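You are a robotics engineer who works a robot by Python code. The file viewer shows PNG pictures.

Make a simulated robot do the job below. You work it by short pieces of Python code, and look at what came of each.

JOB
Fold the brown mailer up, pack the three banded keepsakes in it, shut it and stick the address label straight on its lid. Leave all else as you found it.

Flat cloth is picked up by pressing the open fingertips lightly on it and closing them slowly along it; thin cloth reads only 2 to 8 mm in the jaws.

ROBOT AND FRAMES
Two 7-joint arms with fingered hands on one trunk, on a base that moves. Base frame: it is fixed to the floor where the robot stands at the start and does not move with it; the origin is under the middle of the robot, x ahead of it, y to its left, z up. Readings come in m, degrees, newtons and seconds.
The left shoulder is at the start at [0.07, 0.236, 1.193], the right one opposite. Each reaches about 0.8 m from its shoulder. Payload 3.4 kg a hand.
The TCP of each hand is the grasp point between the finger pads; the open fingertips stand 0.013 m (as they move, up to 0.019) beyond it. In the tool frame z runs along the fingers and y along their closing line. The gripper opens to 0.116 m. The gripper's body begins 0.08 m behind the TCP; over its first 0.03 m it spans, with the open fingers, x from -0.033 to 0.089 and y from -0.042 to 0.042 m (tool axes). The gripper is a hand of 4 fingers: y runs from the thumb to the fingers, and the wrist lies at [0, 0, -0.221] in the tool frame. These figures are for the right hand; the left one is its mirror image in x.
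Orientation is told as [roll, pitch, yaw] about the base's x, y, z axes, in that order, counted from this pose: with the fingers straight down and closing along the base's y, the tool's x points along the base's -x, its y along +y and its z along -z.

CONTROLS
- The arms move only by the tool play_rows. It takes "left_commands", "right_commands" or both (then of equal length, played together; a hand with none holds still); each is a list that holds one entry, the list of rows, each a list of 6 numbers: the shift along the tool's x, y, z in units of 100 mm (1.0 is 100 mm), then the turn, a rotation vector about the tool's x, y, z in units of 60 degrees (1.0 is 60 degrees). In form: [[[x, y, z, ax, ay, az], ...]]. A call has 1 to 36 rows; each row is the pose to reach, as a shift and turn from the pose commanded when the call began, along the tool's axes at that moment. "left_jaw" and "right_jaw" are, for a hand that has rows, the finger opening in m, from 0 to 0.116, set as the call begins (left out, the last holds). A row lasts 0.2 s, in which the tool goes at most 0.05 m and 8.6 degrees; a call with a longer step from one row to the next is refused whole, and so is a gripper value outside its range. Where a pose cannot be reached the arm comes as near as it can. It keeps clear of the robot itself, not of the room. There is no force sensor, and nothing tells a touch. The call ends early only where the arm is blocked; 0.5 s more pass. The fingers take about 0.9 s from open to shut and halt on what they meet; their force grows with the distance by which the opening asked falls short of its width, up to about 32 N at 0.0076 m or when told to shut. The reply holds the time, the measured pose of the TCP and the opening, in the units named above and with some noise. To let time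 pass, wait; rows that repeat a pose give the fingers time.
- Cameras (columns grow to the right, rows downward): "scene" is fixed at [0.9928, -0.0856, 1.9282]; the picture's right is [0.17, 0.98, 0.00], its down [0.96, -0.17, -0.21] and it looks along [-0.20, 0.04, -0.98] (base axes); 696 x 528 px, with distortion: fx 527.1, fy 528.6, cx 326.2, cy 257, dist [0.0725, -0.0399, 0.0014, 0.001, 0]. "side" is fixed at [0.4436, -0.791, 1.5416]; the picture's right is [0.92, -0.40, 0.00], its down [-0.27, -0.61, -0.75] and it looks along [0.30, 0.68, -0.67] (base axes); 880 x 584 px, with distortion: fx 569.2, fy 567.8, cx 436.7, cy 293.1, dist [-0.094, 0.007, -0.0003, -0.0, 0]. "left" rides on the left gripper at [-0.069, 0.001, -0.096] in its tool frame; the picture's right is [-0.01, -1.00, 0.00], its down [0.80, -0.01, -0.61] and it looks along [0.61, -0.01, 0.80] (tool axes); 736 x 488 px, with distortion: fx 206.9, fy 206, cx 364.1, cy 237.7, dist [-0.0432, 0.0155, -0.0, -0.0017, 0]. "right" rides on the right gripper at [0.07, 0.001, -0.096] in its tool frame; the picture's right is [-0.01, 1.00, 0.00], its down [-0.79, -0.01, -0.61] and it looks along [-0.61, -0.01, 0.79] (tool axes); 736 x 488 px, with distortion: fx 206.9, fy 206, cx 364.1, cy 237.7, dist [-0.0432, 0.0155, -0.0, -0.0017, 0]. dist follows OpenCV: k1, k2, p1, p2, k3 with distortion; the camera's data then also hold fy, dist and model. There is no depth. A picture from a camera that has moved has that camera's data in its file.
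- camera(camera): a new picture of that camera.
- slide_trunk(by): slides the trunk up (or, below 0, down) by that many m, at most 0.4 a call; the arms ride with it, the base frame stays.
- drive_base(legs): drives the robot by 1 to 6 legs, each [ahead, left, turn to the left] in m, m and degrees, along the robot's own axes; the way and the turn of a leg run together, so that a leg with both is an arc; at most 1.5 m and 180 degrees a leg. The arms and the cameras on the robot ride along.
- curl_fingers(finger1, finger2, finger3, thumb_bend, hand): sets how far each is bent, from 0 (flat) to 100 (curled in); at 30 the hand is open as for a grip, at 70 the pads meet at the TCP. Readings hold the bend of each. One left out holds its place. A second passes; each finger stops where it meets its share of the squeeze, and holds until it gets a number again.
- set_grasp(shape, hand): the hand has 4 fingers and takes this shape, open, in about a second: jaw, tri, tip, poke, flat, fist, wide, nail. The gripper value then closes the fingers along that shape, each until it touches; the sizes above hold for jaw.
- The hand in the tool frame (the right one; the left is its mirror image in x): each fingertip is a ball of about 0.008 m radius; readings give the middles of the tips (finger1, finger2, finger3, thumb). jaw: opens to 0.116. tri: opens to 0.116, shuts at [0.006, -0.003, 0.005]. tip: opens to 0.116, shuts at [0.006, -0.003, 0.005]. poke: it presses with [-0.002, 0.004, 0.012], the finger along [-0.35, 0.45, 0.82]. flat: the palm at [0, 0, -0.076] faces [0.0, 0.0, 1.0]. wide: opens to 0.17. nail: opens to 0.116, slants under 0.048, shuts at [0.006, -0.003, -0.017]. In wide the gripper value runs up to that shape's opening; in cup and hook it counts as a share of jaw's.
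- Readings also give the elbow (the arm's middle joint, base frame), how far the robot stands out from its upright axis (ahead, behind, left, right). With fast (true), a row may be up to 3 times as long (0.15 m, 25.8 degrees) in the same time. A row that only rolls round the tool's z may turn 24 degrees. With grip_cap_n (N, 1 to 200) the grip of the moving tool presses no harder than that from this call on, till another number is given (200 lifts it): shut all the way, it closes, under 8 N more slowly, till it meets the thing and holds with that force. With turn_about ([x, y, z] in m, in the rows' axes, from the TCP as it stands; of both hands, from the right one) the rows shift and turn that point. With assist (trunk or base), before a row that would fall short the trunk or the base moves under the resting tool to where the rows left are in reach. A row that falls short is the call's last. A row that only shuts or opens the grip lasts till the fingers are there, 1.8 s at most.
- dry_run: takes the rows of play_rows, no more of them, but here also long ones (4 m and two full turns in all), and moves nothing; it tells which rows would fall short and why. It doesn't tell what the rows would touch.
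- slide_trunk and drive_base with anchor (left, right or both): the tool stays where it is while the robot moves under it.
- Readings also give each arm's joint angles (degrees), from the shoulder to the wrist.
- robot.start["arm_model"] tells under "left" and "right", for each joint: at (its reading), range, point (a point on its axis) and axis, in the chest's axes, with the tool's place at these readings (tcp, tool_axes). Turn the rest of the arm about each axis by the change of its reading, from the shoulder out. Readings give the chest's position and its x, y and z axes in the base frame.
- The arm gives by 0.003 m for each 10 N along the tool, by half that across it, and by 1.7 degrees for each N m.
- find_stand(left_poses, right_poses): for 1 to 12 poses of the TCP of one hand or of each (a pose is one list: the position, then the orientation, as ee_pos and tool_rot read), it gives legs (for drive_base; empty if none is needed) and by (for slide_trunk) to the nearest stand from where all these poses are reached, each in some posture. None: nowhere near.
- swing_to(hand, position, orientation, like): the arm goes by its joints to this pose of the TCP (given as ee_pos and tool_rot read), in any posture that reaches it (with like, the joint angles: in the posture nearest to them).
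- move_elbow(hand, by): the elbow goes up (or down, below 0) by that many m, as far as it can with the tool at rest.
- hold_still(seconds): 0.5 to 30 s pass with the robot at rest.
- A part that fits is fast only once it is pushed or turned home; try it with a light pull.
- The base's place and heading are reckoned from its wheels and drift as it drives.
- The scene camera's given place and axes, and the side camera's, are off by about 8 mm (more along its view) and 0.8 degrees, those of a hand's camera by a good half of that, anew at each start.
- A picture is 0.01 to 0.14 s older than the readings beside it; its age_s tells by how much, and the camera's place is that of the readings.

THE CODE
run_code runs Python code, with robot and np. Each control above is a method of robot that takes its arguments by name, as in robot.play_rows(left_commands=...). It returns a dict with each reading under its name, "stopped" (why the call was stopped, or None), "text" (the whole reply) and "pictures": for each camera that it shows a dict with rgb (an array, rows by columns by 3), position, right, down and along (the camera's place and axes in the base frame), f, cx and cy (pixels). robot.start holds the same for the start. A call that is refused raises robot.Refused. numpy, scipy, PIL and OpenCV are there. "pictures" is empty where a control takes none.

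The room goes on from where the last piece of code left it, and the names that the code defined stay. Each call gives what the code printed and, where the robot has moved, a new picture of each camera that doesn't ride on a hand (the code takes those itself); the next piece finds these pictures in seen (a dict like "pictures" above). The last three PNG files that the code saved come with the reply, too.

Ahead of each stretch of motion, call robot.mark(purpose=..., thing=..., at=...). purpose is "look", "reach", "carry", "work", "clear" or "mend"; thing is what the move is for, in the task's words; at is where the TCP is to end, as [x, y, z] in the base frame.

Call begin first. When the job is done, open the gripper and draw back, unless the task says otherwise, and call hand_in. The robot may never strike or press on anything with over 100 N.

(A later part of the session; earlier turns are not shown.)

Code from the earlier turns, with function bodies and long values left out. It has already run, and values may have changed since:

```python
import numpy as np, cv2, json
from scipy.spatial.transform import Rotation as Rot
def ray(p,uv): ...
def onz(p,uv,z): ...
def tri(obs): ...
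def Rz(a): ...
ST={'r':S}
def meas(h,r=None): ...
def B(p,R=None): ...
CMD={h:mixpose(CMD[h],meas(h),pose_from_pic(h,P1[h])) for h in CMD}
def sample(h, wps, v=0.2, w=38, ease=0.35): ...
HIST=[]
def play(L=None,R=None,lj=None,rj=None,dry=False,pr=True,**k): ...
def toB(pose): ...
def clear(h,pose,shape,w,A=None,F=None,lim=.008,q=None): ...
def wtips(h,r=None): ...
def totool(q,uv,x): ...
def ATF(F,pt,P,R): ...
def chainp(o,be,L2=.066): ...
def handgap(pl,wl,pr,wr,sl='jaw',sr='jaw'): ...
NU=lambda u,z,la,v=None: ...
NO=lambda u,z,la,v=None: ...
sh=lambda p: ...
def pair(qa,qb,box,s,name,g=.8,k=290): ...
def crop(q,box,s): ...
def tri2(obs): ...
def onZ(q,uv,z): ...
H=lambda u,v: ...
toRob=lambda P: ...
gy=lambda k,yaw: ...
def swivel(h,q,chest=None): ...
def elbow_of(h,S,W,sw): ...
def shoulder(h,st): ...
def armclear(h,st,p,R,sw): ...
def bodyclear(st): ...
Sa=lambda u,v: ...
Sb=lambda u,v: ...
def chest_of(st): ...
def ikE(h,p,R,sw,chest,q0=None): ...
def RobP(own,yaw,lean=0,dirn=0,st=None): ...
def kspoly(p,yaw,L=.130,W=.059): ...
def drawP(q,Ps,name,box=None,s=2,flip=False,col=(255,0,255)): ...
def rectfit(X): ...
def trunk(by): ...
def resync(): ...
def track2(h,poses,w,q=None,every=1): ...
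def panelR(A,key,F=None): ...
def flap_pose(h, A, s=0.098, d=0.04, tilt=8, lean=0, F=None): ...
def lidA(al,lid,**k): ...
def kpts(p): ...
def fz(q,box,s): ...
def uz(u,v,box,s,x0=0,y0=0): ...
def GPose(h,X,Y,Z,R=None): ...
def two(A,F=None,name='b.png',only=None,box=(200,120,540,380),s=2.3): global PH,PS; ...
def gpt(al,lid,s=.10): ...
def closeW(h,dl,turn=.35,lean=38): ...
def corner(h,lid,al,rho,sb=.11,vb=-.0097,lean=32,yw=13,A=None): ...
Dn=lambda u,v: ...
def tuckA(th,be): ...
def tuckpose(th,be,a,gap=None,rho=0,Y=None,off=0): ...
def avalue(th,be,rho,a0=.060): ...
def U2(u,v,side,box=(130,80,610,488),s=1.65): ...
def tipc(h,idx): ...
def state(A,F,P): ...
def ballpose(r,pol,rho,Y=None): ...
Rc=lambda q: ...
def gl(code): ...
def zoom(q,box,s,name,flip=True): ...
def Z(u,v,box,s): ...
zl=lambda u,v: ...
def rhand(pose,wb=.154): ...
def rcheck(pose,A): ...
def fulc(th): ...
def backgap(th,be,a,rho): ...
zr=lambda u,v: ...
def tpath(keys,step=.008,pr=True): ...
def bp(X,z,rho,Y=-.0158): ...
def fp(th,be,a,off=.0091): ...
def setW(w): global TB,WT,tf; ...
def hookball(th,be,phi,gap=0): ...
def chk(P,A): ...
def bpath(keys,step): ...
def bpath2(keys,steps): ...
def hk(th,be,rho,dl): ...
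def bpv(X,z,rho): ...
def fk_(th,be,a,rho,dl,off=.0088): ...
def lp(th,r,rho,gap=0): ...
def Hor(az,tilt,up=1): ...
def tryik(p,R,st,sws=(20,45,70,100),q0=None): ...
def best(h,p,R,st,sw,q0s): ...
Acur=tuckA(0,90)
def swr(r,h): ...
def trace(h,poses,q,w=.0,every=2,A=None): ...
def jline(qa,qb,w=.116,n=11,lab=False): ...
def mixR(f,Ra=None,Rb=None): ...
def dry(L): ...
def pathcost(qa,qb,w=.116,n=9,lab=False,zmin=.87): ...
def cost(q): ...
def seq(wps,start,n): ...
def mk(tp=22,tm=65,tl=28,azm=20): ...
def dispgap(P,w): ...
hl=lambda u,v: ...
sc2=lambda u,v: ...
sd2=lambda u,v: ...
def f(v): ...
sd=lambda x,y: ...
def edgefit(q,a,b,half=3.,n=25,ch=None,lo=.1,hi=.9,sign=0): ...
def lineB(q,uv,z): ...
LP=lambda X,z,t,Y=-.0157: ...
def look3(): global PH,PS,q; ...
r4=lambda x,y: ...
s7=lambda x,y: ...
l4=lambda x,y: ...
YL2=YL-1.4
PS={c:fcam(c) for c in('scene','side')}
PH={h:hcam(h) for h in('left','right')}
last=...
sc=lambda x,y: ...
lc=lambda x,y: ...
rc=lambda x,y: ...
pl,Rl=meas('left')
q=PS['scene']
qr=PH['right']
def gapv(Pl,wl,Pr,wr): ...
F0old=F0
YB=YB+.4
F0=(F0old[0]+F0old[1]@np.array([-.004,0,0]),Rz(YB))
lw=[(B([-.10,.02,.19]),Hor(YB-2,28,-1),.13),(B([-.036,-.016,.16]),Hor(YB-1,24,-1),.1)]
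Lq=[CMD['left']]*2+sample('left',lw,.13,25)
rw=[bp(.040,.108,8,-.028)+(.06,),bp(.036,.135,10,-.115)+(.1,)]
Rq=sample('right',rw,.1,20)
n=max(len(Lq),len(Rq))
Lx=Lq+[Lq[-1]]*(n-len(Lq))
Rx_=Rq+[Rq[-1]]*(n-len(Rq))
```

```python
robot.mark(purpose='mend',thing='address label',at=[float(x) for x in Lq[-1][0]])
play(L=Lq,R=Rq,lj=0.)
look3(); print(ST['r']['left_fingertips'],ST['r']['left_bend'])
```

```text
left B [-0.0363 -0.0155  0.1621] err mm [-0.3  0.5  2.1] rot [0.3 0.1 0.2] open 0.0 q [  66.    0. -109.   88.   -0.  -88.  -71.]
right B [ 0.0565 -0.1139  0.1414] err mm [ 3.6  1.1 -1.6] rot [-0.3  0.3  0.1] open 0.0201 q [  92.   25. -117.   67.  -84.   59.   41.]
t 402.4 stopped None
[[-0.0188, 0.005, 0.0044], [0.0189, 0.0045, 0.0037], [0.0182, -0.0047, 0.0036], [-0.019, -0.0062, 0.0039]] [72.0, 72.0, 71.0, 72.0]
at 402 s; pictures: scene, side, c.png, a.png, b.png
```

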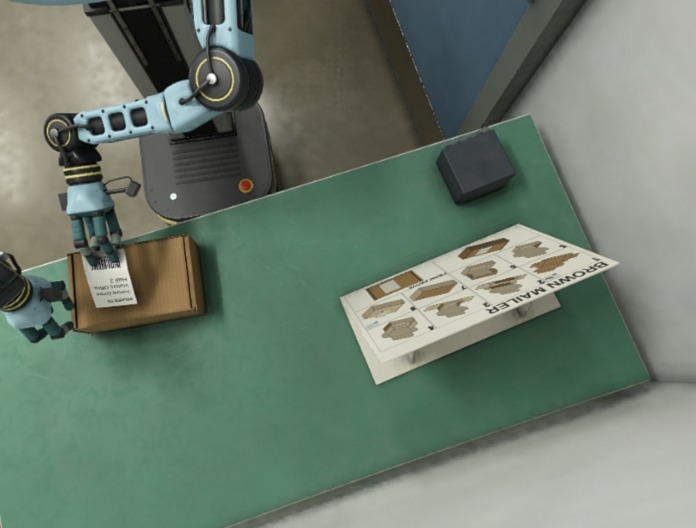

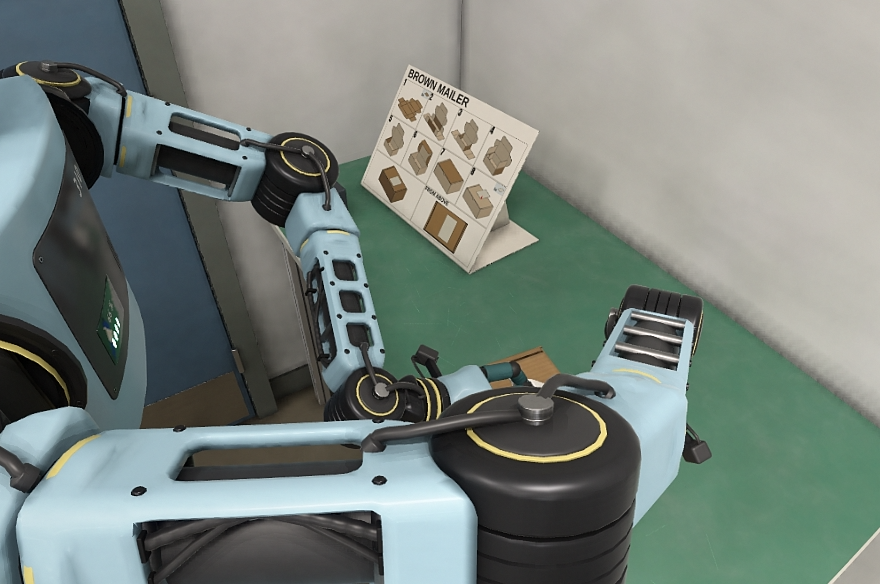

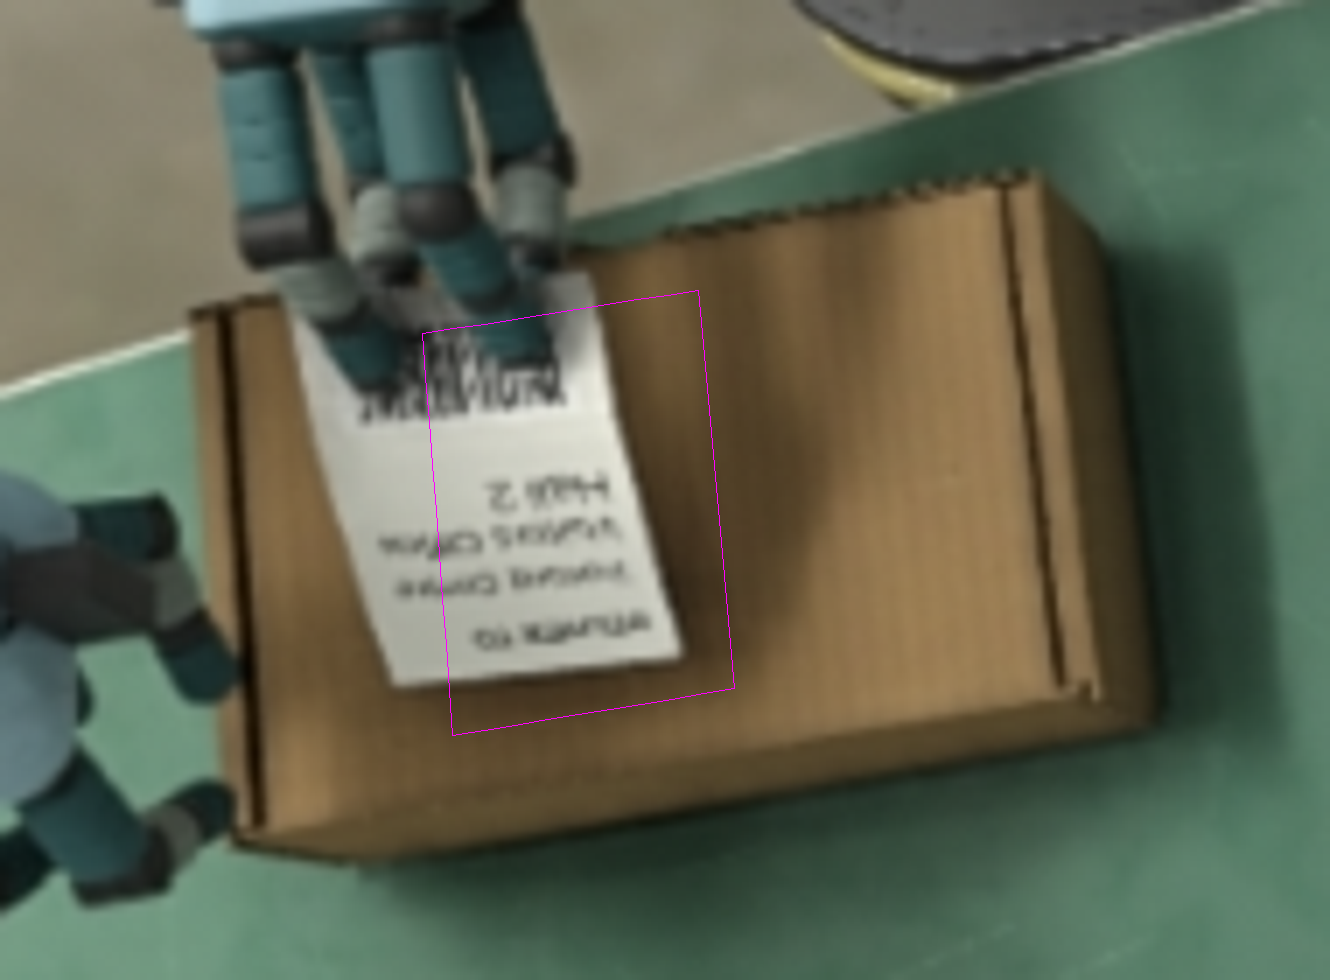

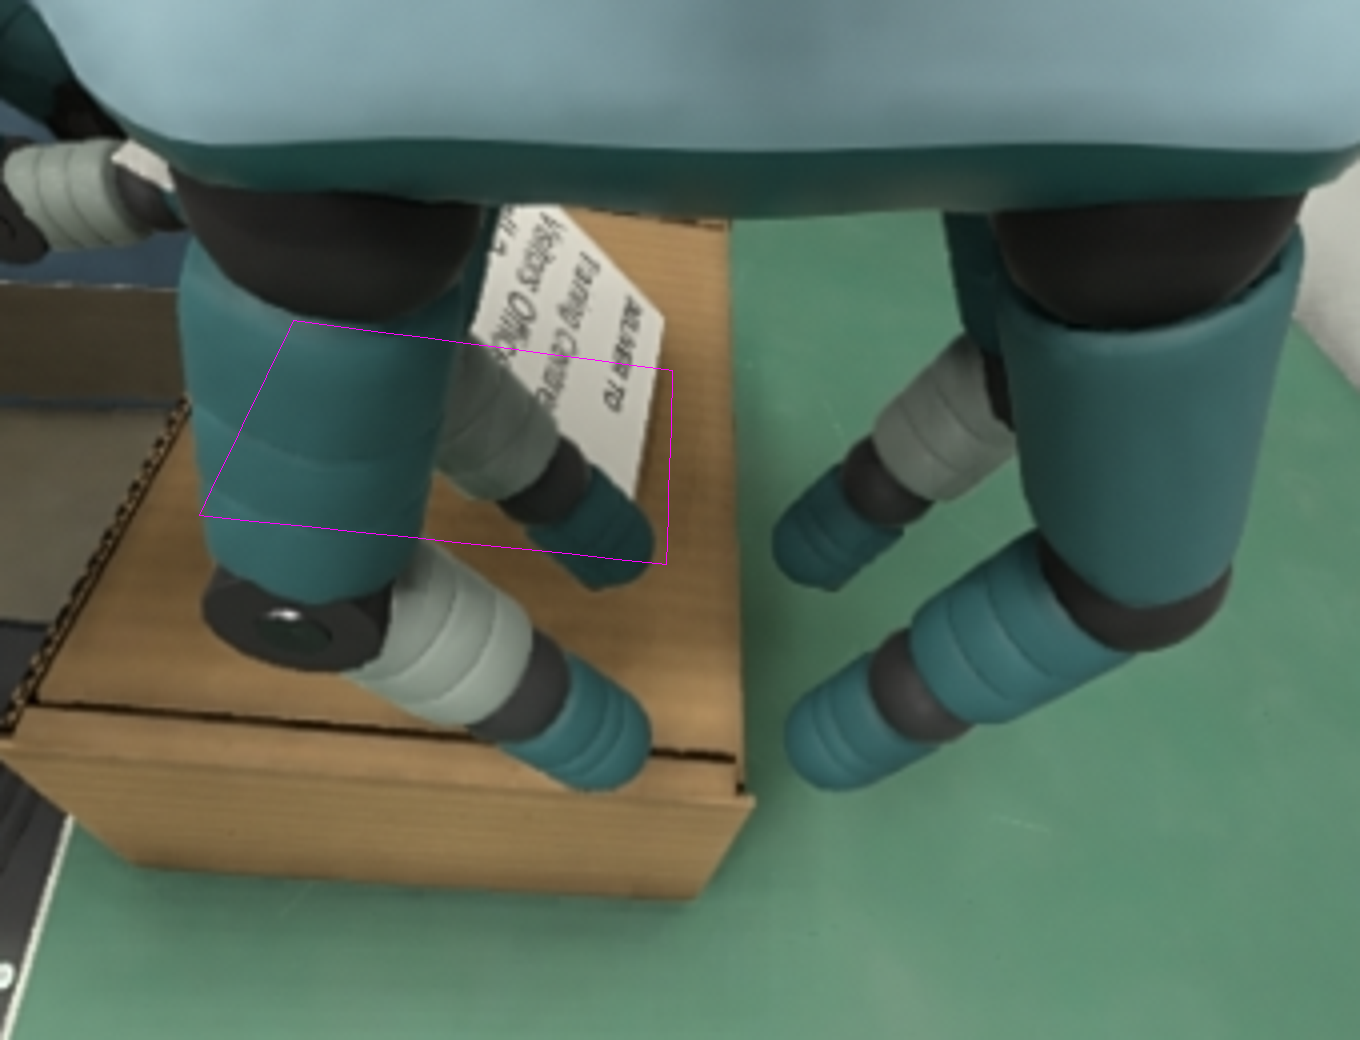

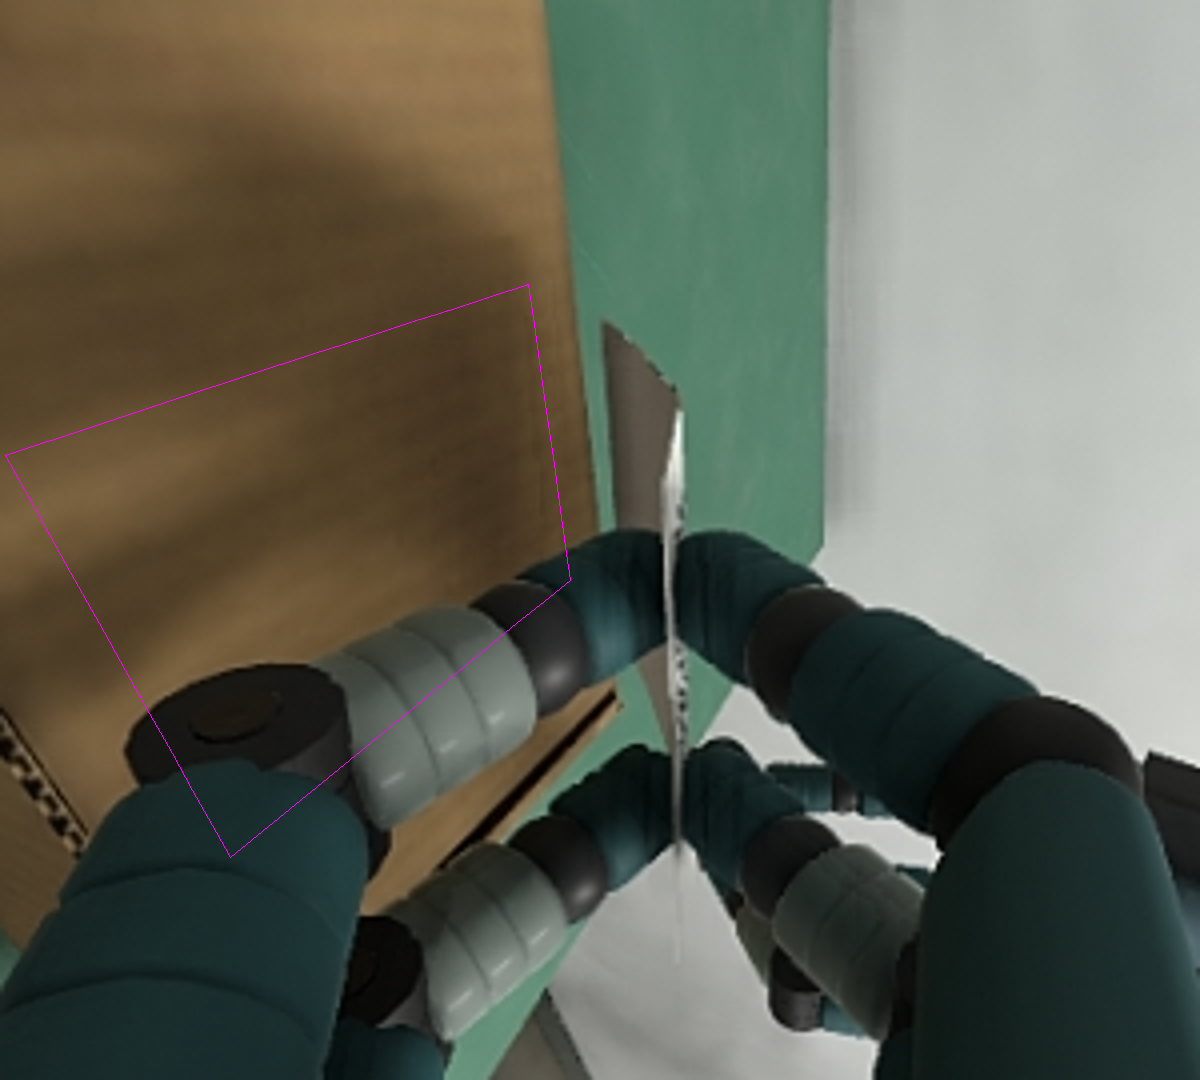

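```python
qr=PH['right']; pl,Rl=meas('left')
X,e=tri([(q,s7(685,658)),(qr,r4(665,318)),(PH['left'],l4(602,318))]); print('fl',((X-F0[0])@F0[1]).round(4),e,((X-pl)@Rl).round(4))
# far edge as the cut of two view planes
def plane(qq,uv):
    d=ray(qq,uv); n=np.linalg.svd(d)[2][2]; return n,n@qq['position']
eS=edgefit(q,s7(393,688),s7(685,658)); eR=edgefit(qr,r4(665,322),r4(636,498)); eLc=edgefit(PH['left'],l4(603,325),l4(615,525))
pls=[plane(q,eS),plane(qr,eR),plane(PH['left'],eLc)]
for i,j in[(0,2),(1,2)]:
    d=np.cross(pls[i][0],pls[j][0])@F0[1]; d/=np.linalg.norm(d); d*=np.sign(d[1]); print(i,j,'yaw',np.degrees(np.arctan2(-d[0],d[1])).round(2),'roll',np.degrees(np.arcsin(d[2])).round(2))
for z in(.100,.105,.11): print(z,lineB(q,eS,z),lineB(qr,eR,z),((onz(q,[s7(393,688),s7(685,658)],F0[0][2]+z)-F0[0])@F0[1]).round(4).tolist())
print('near left',((onz(q,[s7(587,270)],F0[0][2]+.168)-F0[0])@F0[1]).round(4))
print('R back',lineB(qr,edgefit(qr,r4(731,240),r4(743,760),ch=[1,-1,0]),.079),'S right gap',lineB(q,edgefit(q,s7(224,312),s7(259,822),2.5,sign=1),.079))
```

```text
fl [0.0494 0.0148 0.1019] [0.4, 0.48, 0.78] [-0.0313  0.0203  0.1025]
0 2 yaw -3.6 roll -0.17
1 2 yaw -4.41 roll -0.69
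0.1 (array([ 0.0455, -0.0253,  0.1   ]), np.float64(-3.63), np.float64(0.0002)) (array([ 0.0471, -0.0223,  0.1   ]), np.float64(-4.4), np.float64(0.0001)) [[0.0434, -0.0641, 0.1], [0.0484, 0.0136, 0.1]]
0.105 (array([ 0.0464, -0.0235,  0.105 ]), np.float64(-3.63), np.float64(0.0002)) (array([ 0.0466, -0.0278,  0.105 ]), np.float64(-4.4), np.float64(0.0001)) [[0.0444, -0.0621, 0.105], [0.0493, 0.0153, 0.105]]
0.11 (array([ 0.0473, -0.0217,  0.11  ]), np.float64(-3.63), np.float64(0.0002)) (array([ 0.0462, -0.0334,  0.11  ]), np.float64(-4.4), np.float64(0.0001)) [[0.0453, -0.0601, 0.11], [0.0502, 0.017, 0.11]]
near left [[-0.0444  0.0202  0.168 ]]
R back (array([ 0.0747, -0.0262,  0.079 ]), np.float64(-0.15), np.float64(0.0002)) S right gap (array([-0.0017, -0.1131,  0.079 ]), np.float64(0.21), np.float64(0.0001))
at 402 s; pictures: none, as the robot has not moved
```

```python
eL=np.array([.0003,0,.0016])
def HL(t,th=3.1,yaw=0.):
    R_=Hor(YB+yaw,t,-1); return Rot.from_rotvec(-R_[:,1]*np.radians(th)).as_matrix()@R_
LP=lambda X,z,t,Y=-.018:(B(np.array([X,Y,z])-eL),HL(t))
print((HL(24).T@F0[1])[:, :].round(3), (F0[1].T@HL(24)@np.array([.0077,.021,.1005])).round(4))
lw=[LP(-.029,.148,24)+(.04,),LP(-.0285,.139,24.5)+(.03,),LP(-.0365,.124,27.5)+(.03,),LP(-.0425,.1095,32)+(.025,)]
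Lq=sample('left',lw,.04,15)
rw=[bp(.039,.128,7,-.07),bp(.041,.106,5,-.020)]
Rq=[CMD['right']]*3+sample('right',rw,.07,20)
n=max(len(Lq),len(Rq)); Lx=Lq+[Lq[-1]]*(n-len(Lq)); Rx_=Rq+[Rq[-1]]*(n-len(Rq))
for a,b in zip(Lx,Rx_): print(toB(a)[0].round(4),toB(b)[0].round(4),handgap(a,0,b,.02)[0],clear('left',a,'jaw',0,Acur))
play(L=Lq,R=Rq,dry=True)
```

```text
[[ 0.049 -0.999 -0.022]
 [-0.407  0.    -0.914]
 [ 0.912  0.054 -0.406]] [ 0.0835 -0.0023 -0.0602]
[-0.0348 -0.0164  0.1585] [ 0.0529 -0.115   0.143 ] 48 []
[-0.0316 -0.0174  0.1536] [ 0.0529 -0.115   0.143 ] 46 []
[-0.0293 -0.018   0.1465] [ 0.0529 -0.115   0.143 ] 45 []
[-0.0289 -0.018   0.1409] [ 0.0532 -0.1111  0.1428] 43 []
[-0.0291 -0.018   0.1353] [ 0.0542 -0.0995  0.1414] 35 []
[-0.0315 -0.018   0.1303] [ 0.0552 -0.0858  0.1389] 29 []
[-0.0348 -0.018   0.1258] [ 0.0561 -0.0723  0.1357] 27 []
[-0.0374 -0.018   0.1211] [ 0.0569 -0.0589  0.1318] 28 []
[-0.0393 -0.018   0.1169] [ 0.0575 -0.046   0.1266] 31 []
[-0.041  -0.018   0.1125] [ 0.0581 -0.0335  0.1204] 33 []
[-0.0424 -0.018   0.1091] [ 0.0584 -0.0234  0.1146] 32 ['f:mid+n 7', 'lid:mid+n 7', 'tuck:mid+n 7']
[-0.0428 -0.018   0.1079] [ 0.0585 -0.02    0.1125] 32 ['f:mid+n 6', 'lid:mid+n 6', 'tuck:mid+n 6']
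12 rows: every row is in reach
left fingertips at the last pose, as now bent (base frame): [[0.713, -0.443, 0.926], [0.713, -0.481, 0.925], [0.72, -0.481, 0.933], [0.719, -0.443, 0.935]]
right fingertips at the last pose, as now bent (base frame): [[0.798, -0.482, 0.927], [0.799, -0.444, 0.927], [0.835, -0.445, 0.929], [0.834, -0.483, 0.93]]
at 402 s; pictures: scene, side
```

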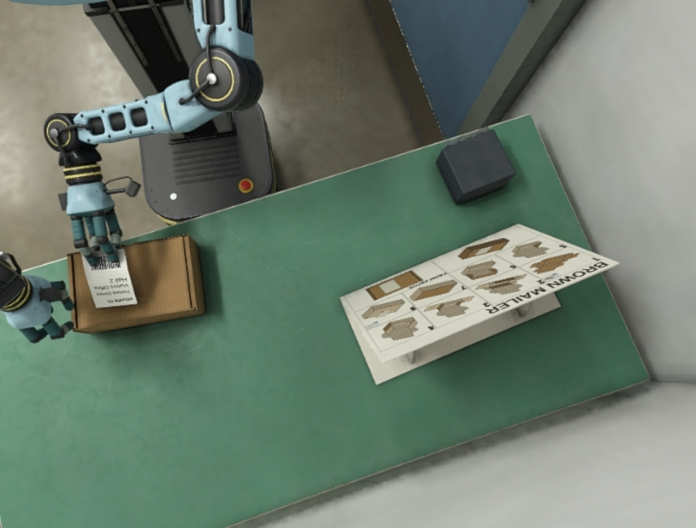

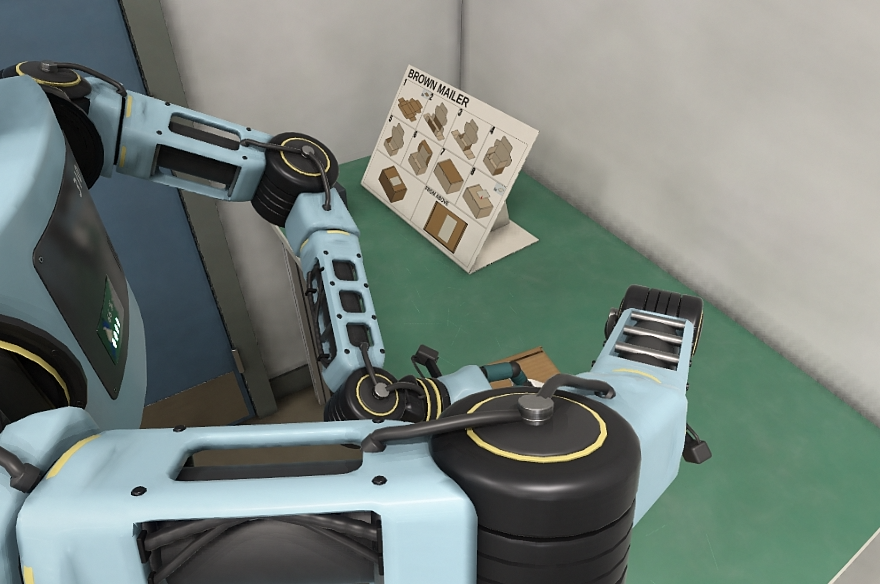

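```python
robot.mark(purpose='carry',thing='address label',at=[float(x) for x in Lq[-1][0]])
play(L=Lq,R=Rq)
look3(); print(((wtips('right')-F0[0])@F0[1]).round(4))
```

```text
left B [-0.0422 -0.0197  0.1109] err mm [ 0.6 -1.7  3. ] rot [0.5 0.2 0.1] open 0.0005 q [  61.   -5. -108.   78.    5.  -85.  -72.]
right B [ 0.062  -0.0183  0.1102] err mm [ 3.5  1.7 -2.3] rot [-0.5  0.1  0.1] open 0.0201 q [  83.    3. -114.   40.  -80.   65.   36.]
t 405.3 stopped None
[[ 0.0446 -0.0374  0.105 ]
 [ 0.0442  0.0009  0.1051]
 [ 0.0805  0.0008  0.1061]
 [ 0.0801 -0.0376  0.1073]]
at 405 s; pictures: scene, side, c.png, a.png, b.png
```

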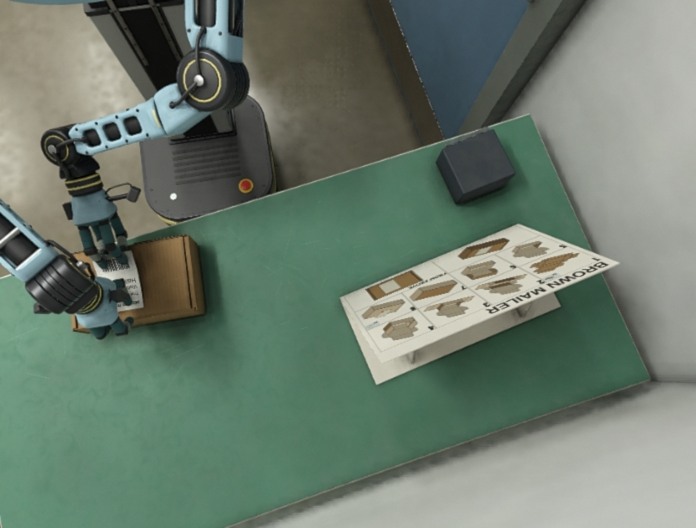

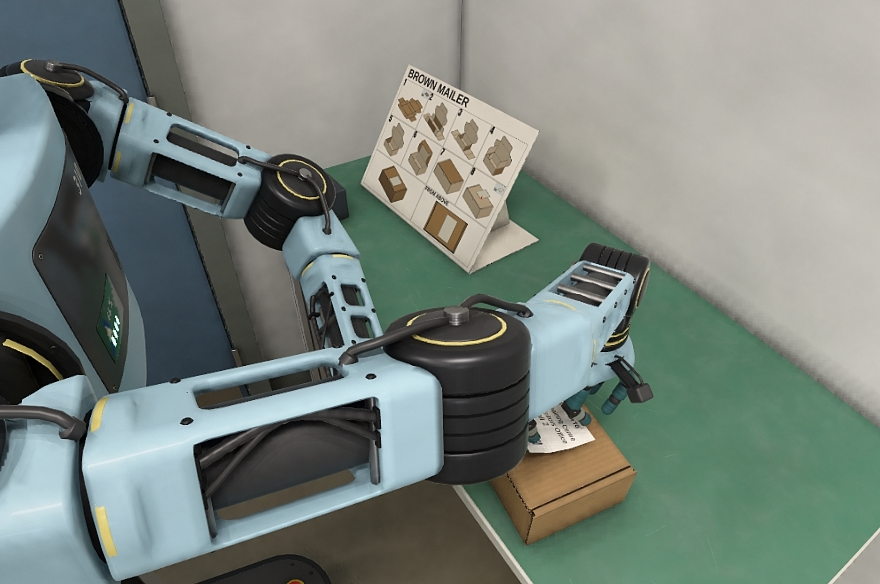

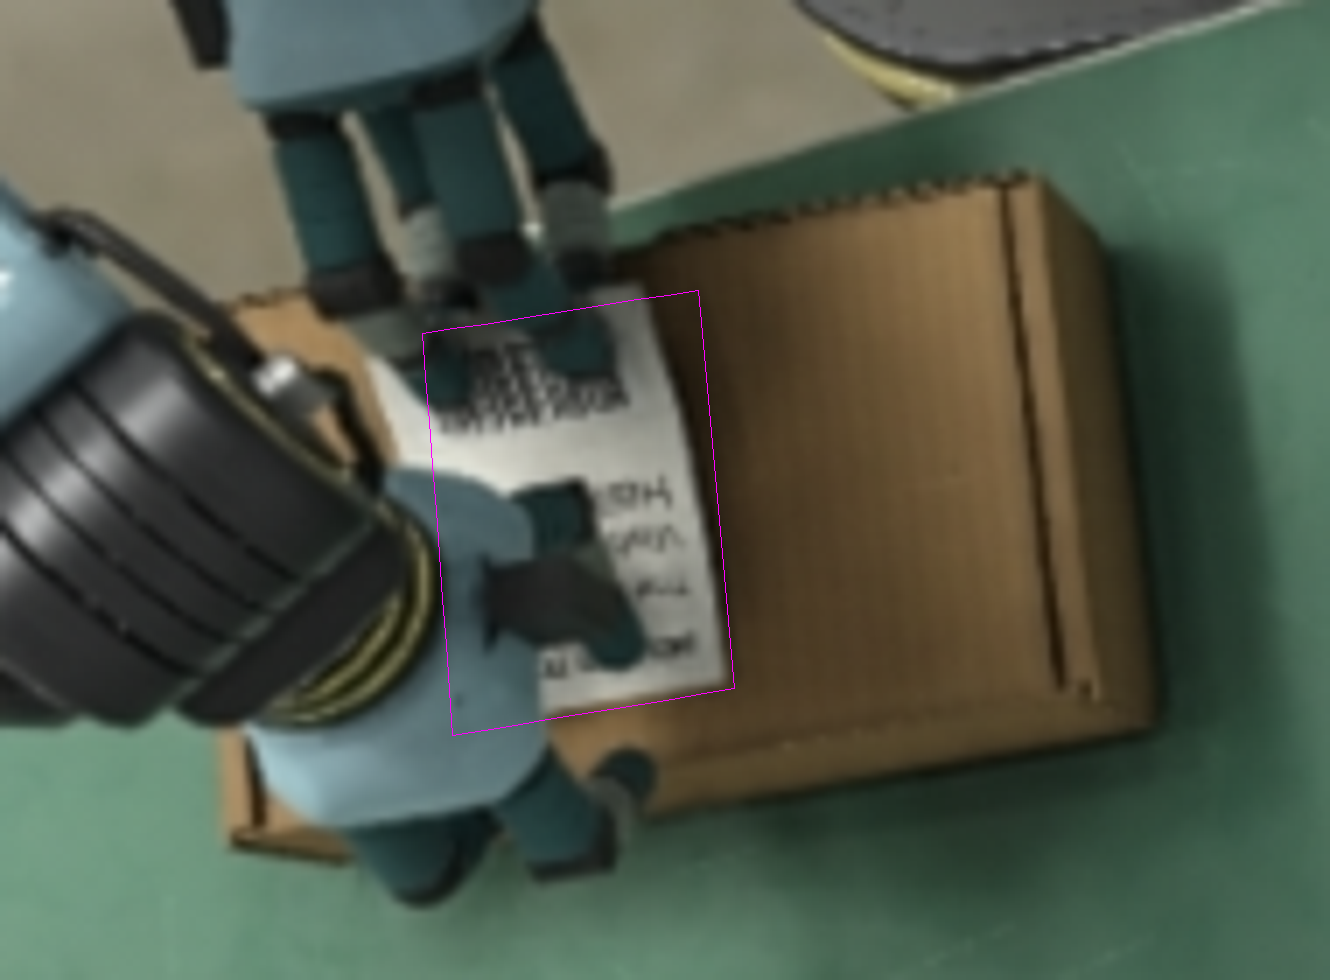

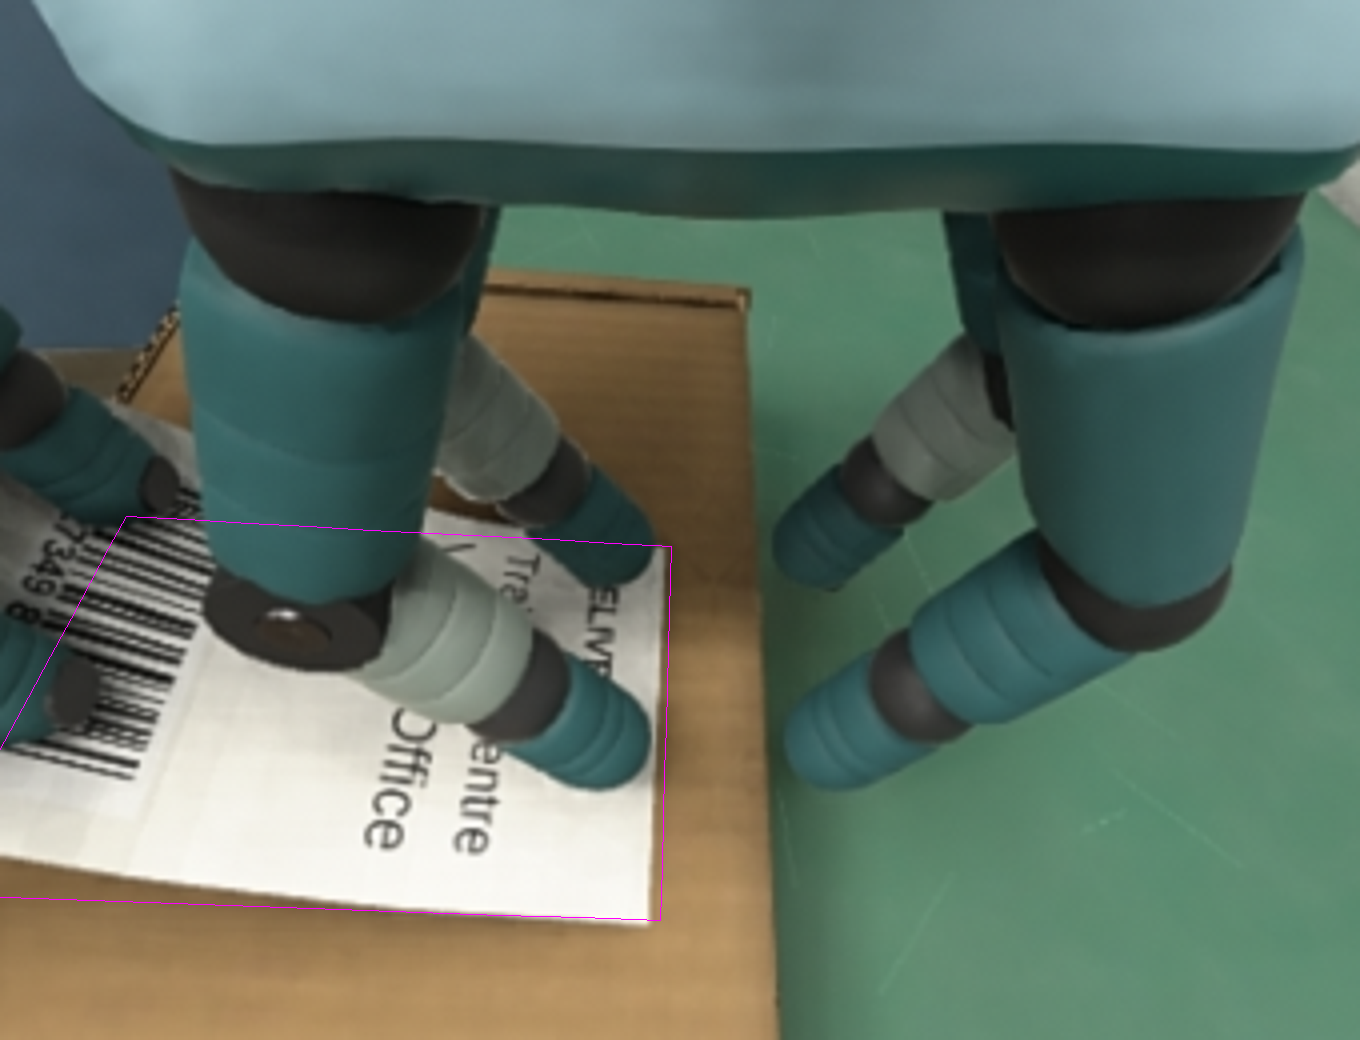

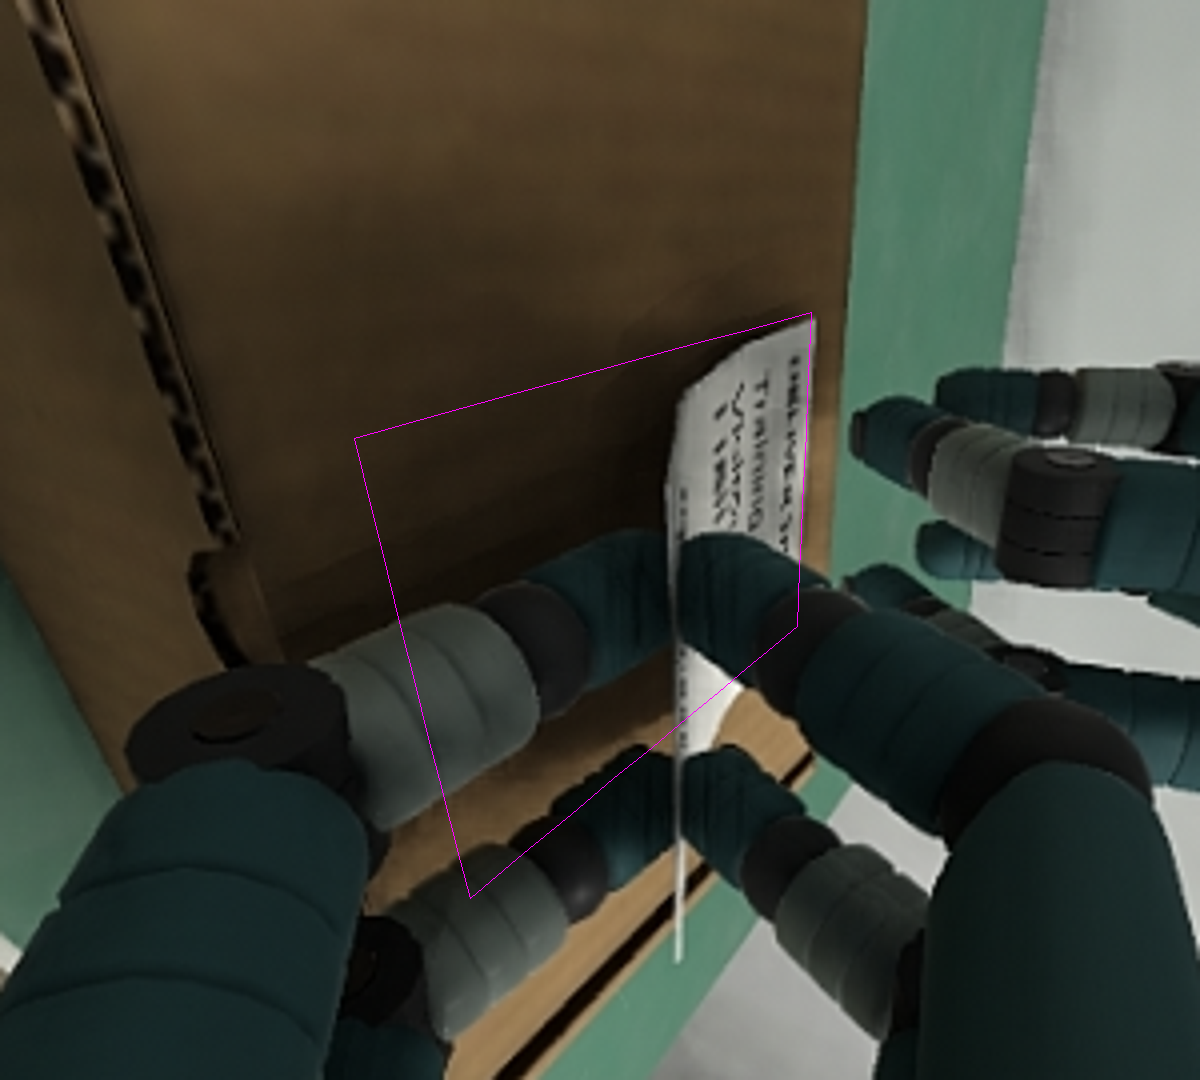

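```python
qr=PH['right']
print('R label far',lineB(qr,edgefit(qr,r4(664,560),r4(659,690)),.079),lineB(qr,edgefit(qr,r4(654,790),r4(649,922)),.079),'back',lineB(qr,edgefit(qr,r4(749,330),r4(778,1035),ch=[1,-1,0]),.079))
Rq=sample('right',[bp(.037,.096,7.5,-.0205)+(.025,),bp(.0365,.0855,8,-.0205)+(.015,)],.02,20)
print(len(Rq),handgap(CMD['left'],0,Rq[-1],.02))
robot.mark(purpose='work',thing='address label',at=[float(x) for x in Rq[-1][0]])
play(R=Rq)
look3(); print(((wtips('right')-F0[0])@F0[1]).round(4),ST['r']['right_fingertips'])
```

```text
R label far (array([ 0.0541, -0.0006,  0.079 ]), np.float64(-0.76), np.float64(0.0001)) (array([ 0.0536, -0.0471,  0.079 ]), np.float64(-0.39), np.float64(0.0001)) back (array([ 0.0742, -0.0076,  0.079 ]), np.float64(-0.23), np.float64(0.0001))
8 (20, np.str_('tip-n'), np.str_('mid+c'))
left B [-0.0422 -0.0195  0.1108] err mm [ 0.6 -1.5  2.9] rot [0.3 0.1 0.1] open 0.0005 q [  61.   -5. -108.   78.    5.  -85.  -72.]
right B [ 0.0558 -0.0187  0.0959] err mm [2.2 1.8 2.9] rot [-0.1  0.3  0.3] open 0.0204 q [  82.    6. -116.   46.  -83.   60.   41.]
t 407.3 stopped None
[[ 0.0387 -0.0378  0.0897]
 [ 0.0382  0.0005  0.0901]
 [ 0.0744  0.0005  0.0928]
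 [ 0.0741 -0.0379  0.0937]] [[0.019, 0.0179, 0.0039], [-0.0193, 0.0181, 0.0034], [-0.0191, -0.0181, 0.0055], [0.0193, -0.0177, 0.0046]]
at 407 s; pictures: scene, side, c.png, a.png, b.png
```

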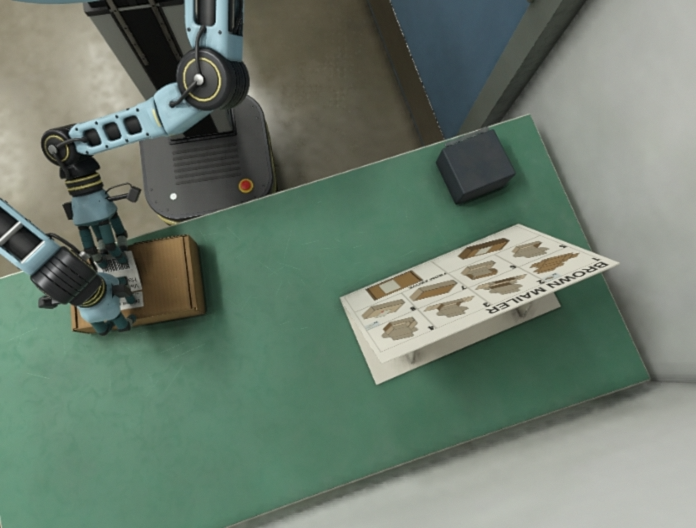

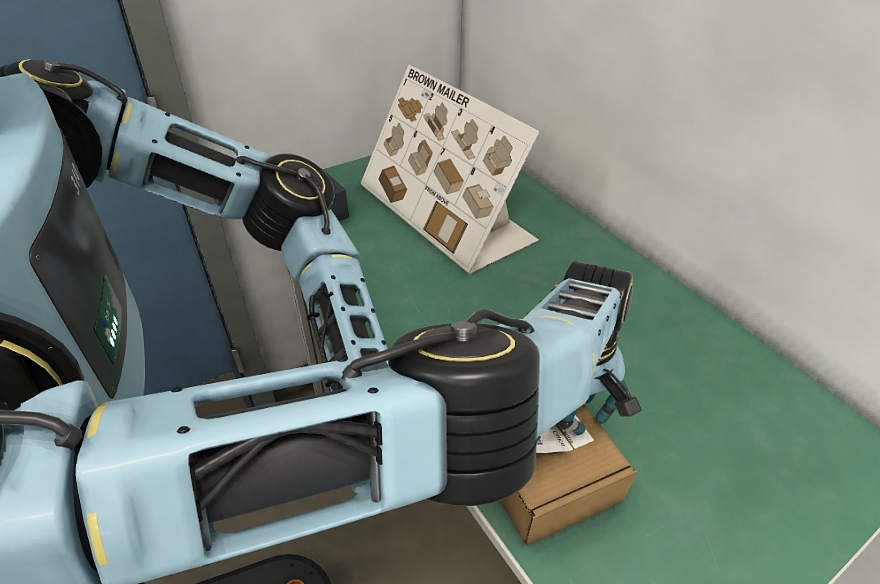

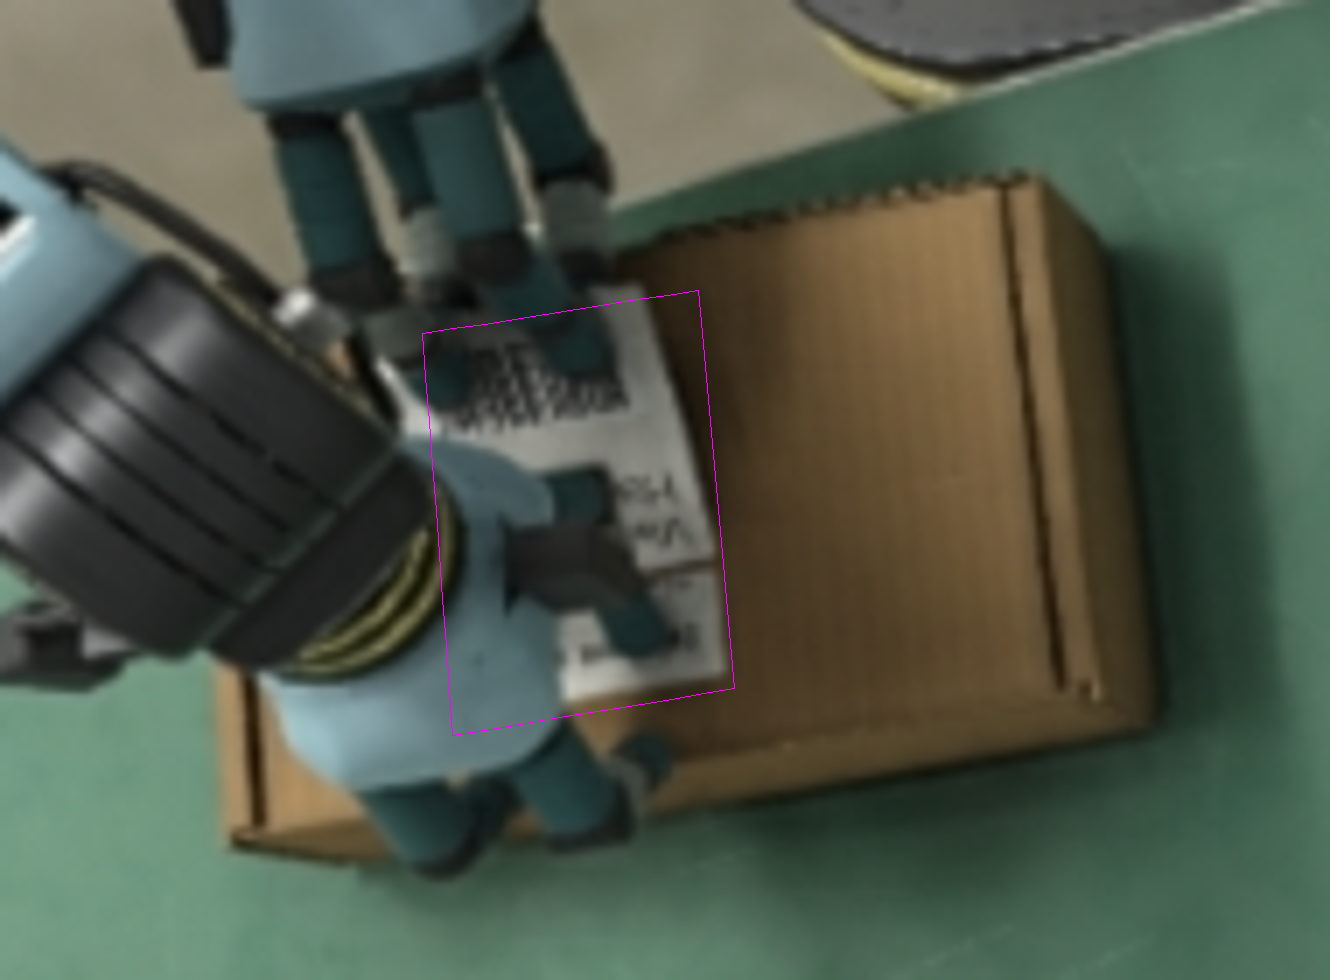

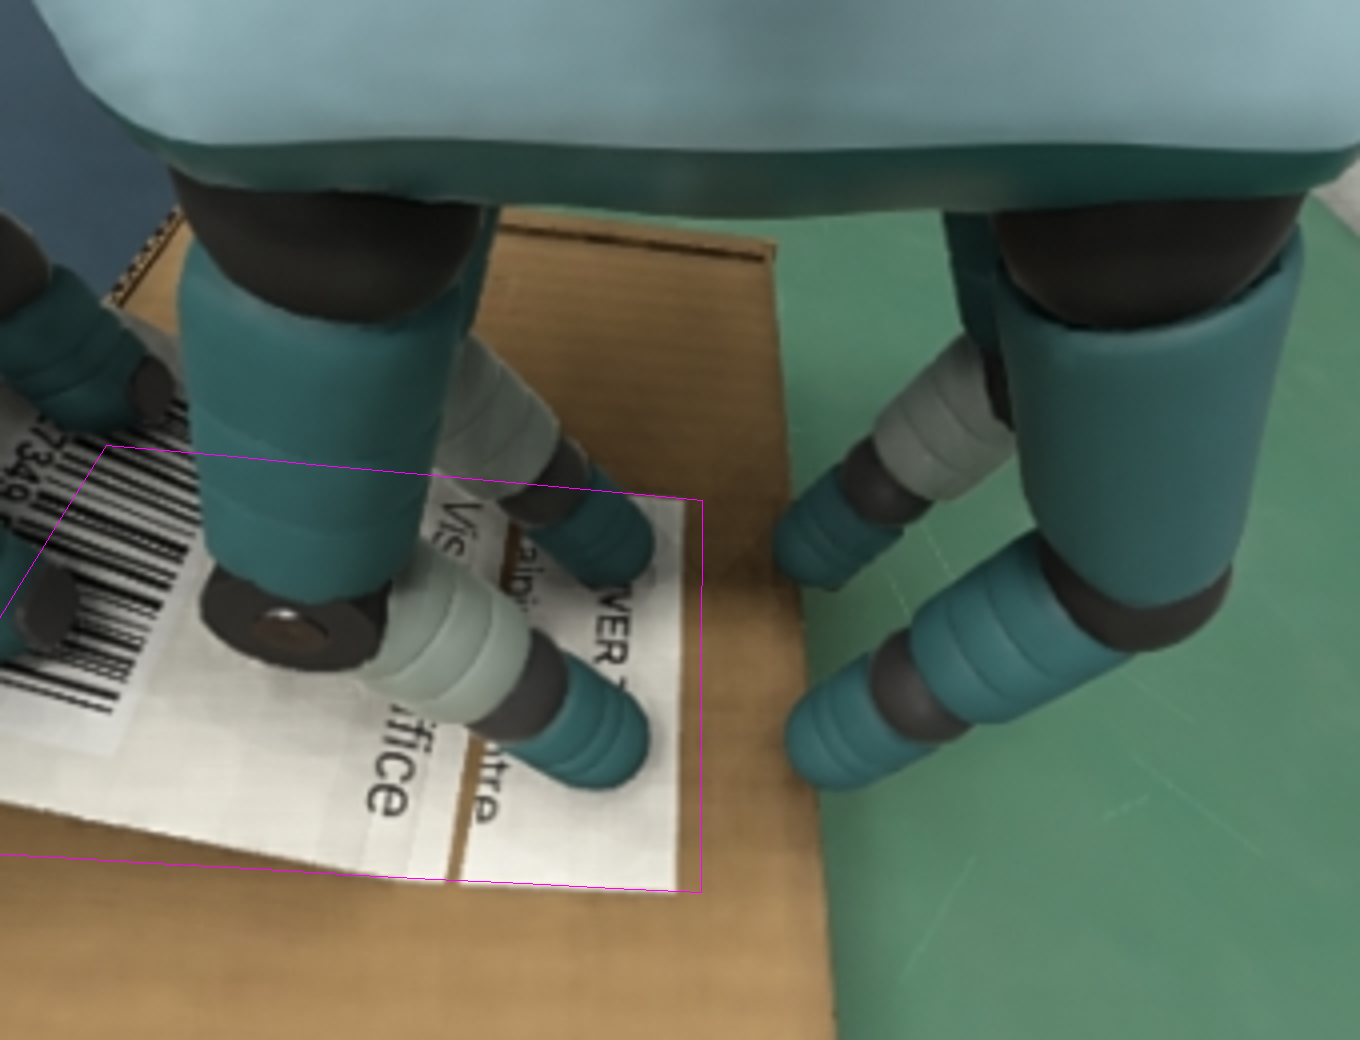

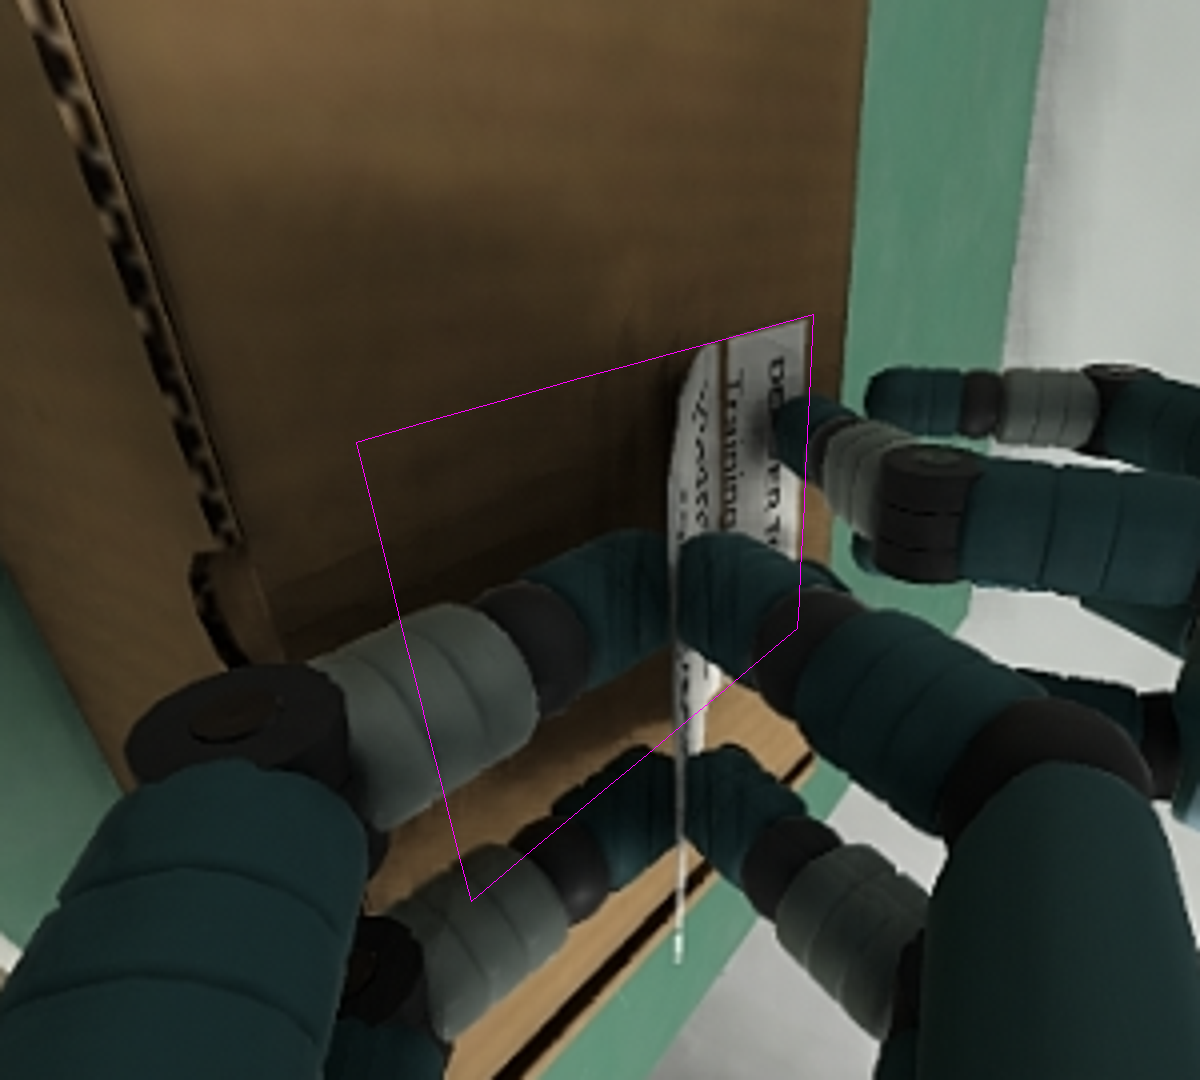

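```python
p0,R_=CMD['left']; P2=(p0-R_[:,1]*.006-R_[:,2]*.003,R_)
pm=(P2[0]+meas('left')[0]-p0,R_); print(clear('left',pm,'jaw',.028,Acur,lim=.02),handgap(pm,.028,meas('right'),.02))
robot.mark(purpose='clear',thing='address label',at=[float(x) for x in P2[0]])
play(L=[CMD['left'],(p0-R_[:,1]*.003,R_),P2],lj=.028)
look3(); print(ST['r']['left_fingertips'],ST['r']['left_bend'])
```

```text
['f:mid+n 8', 'lid:mid+n 8', 'tuck:mid+n 8'] (12, np.str_('tip-n'), np.str_('mid+c'))
left B [-0.0424 -0.0177  0.117 ] err mm [-0.2  0.4  2.4] rot [0.4 0.  0.1] open 0.028 q [  62.   -4. -108.   79.    6.  -86.  -73.]
right B [ 0.0557 -0.0187  0.0957] err mm [2.1 1.8 2.7] rot [-0.1  0.3  0.3] open 0.0196 q [  82.    6. -116.   46.  -83.   60.   41.]
t 410.0 stopped None
[[-0.0187, 0.0221, 0.0055], [0.0185, 0.0215, 0.0052], [0.0189, -0.0221, 0.0042], [-0.0189, -0.0222, 0.0034]] [60.0, 60.0, 60.0, 60.0]
at 410 s; pictures: scene, side, c.png, a.png, b.png
```

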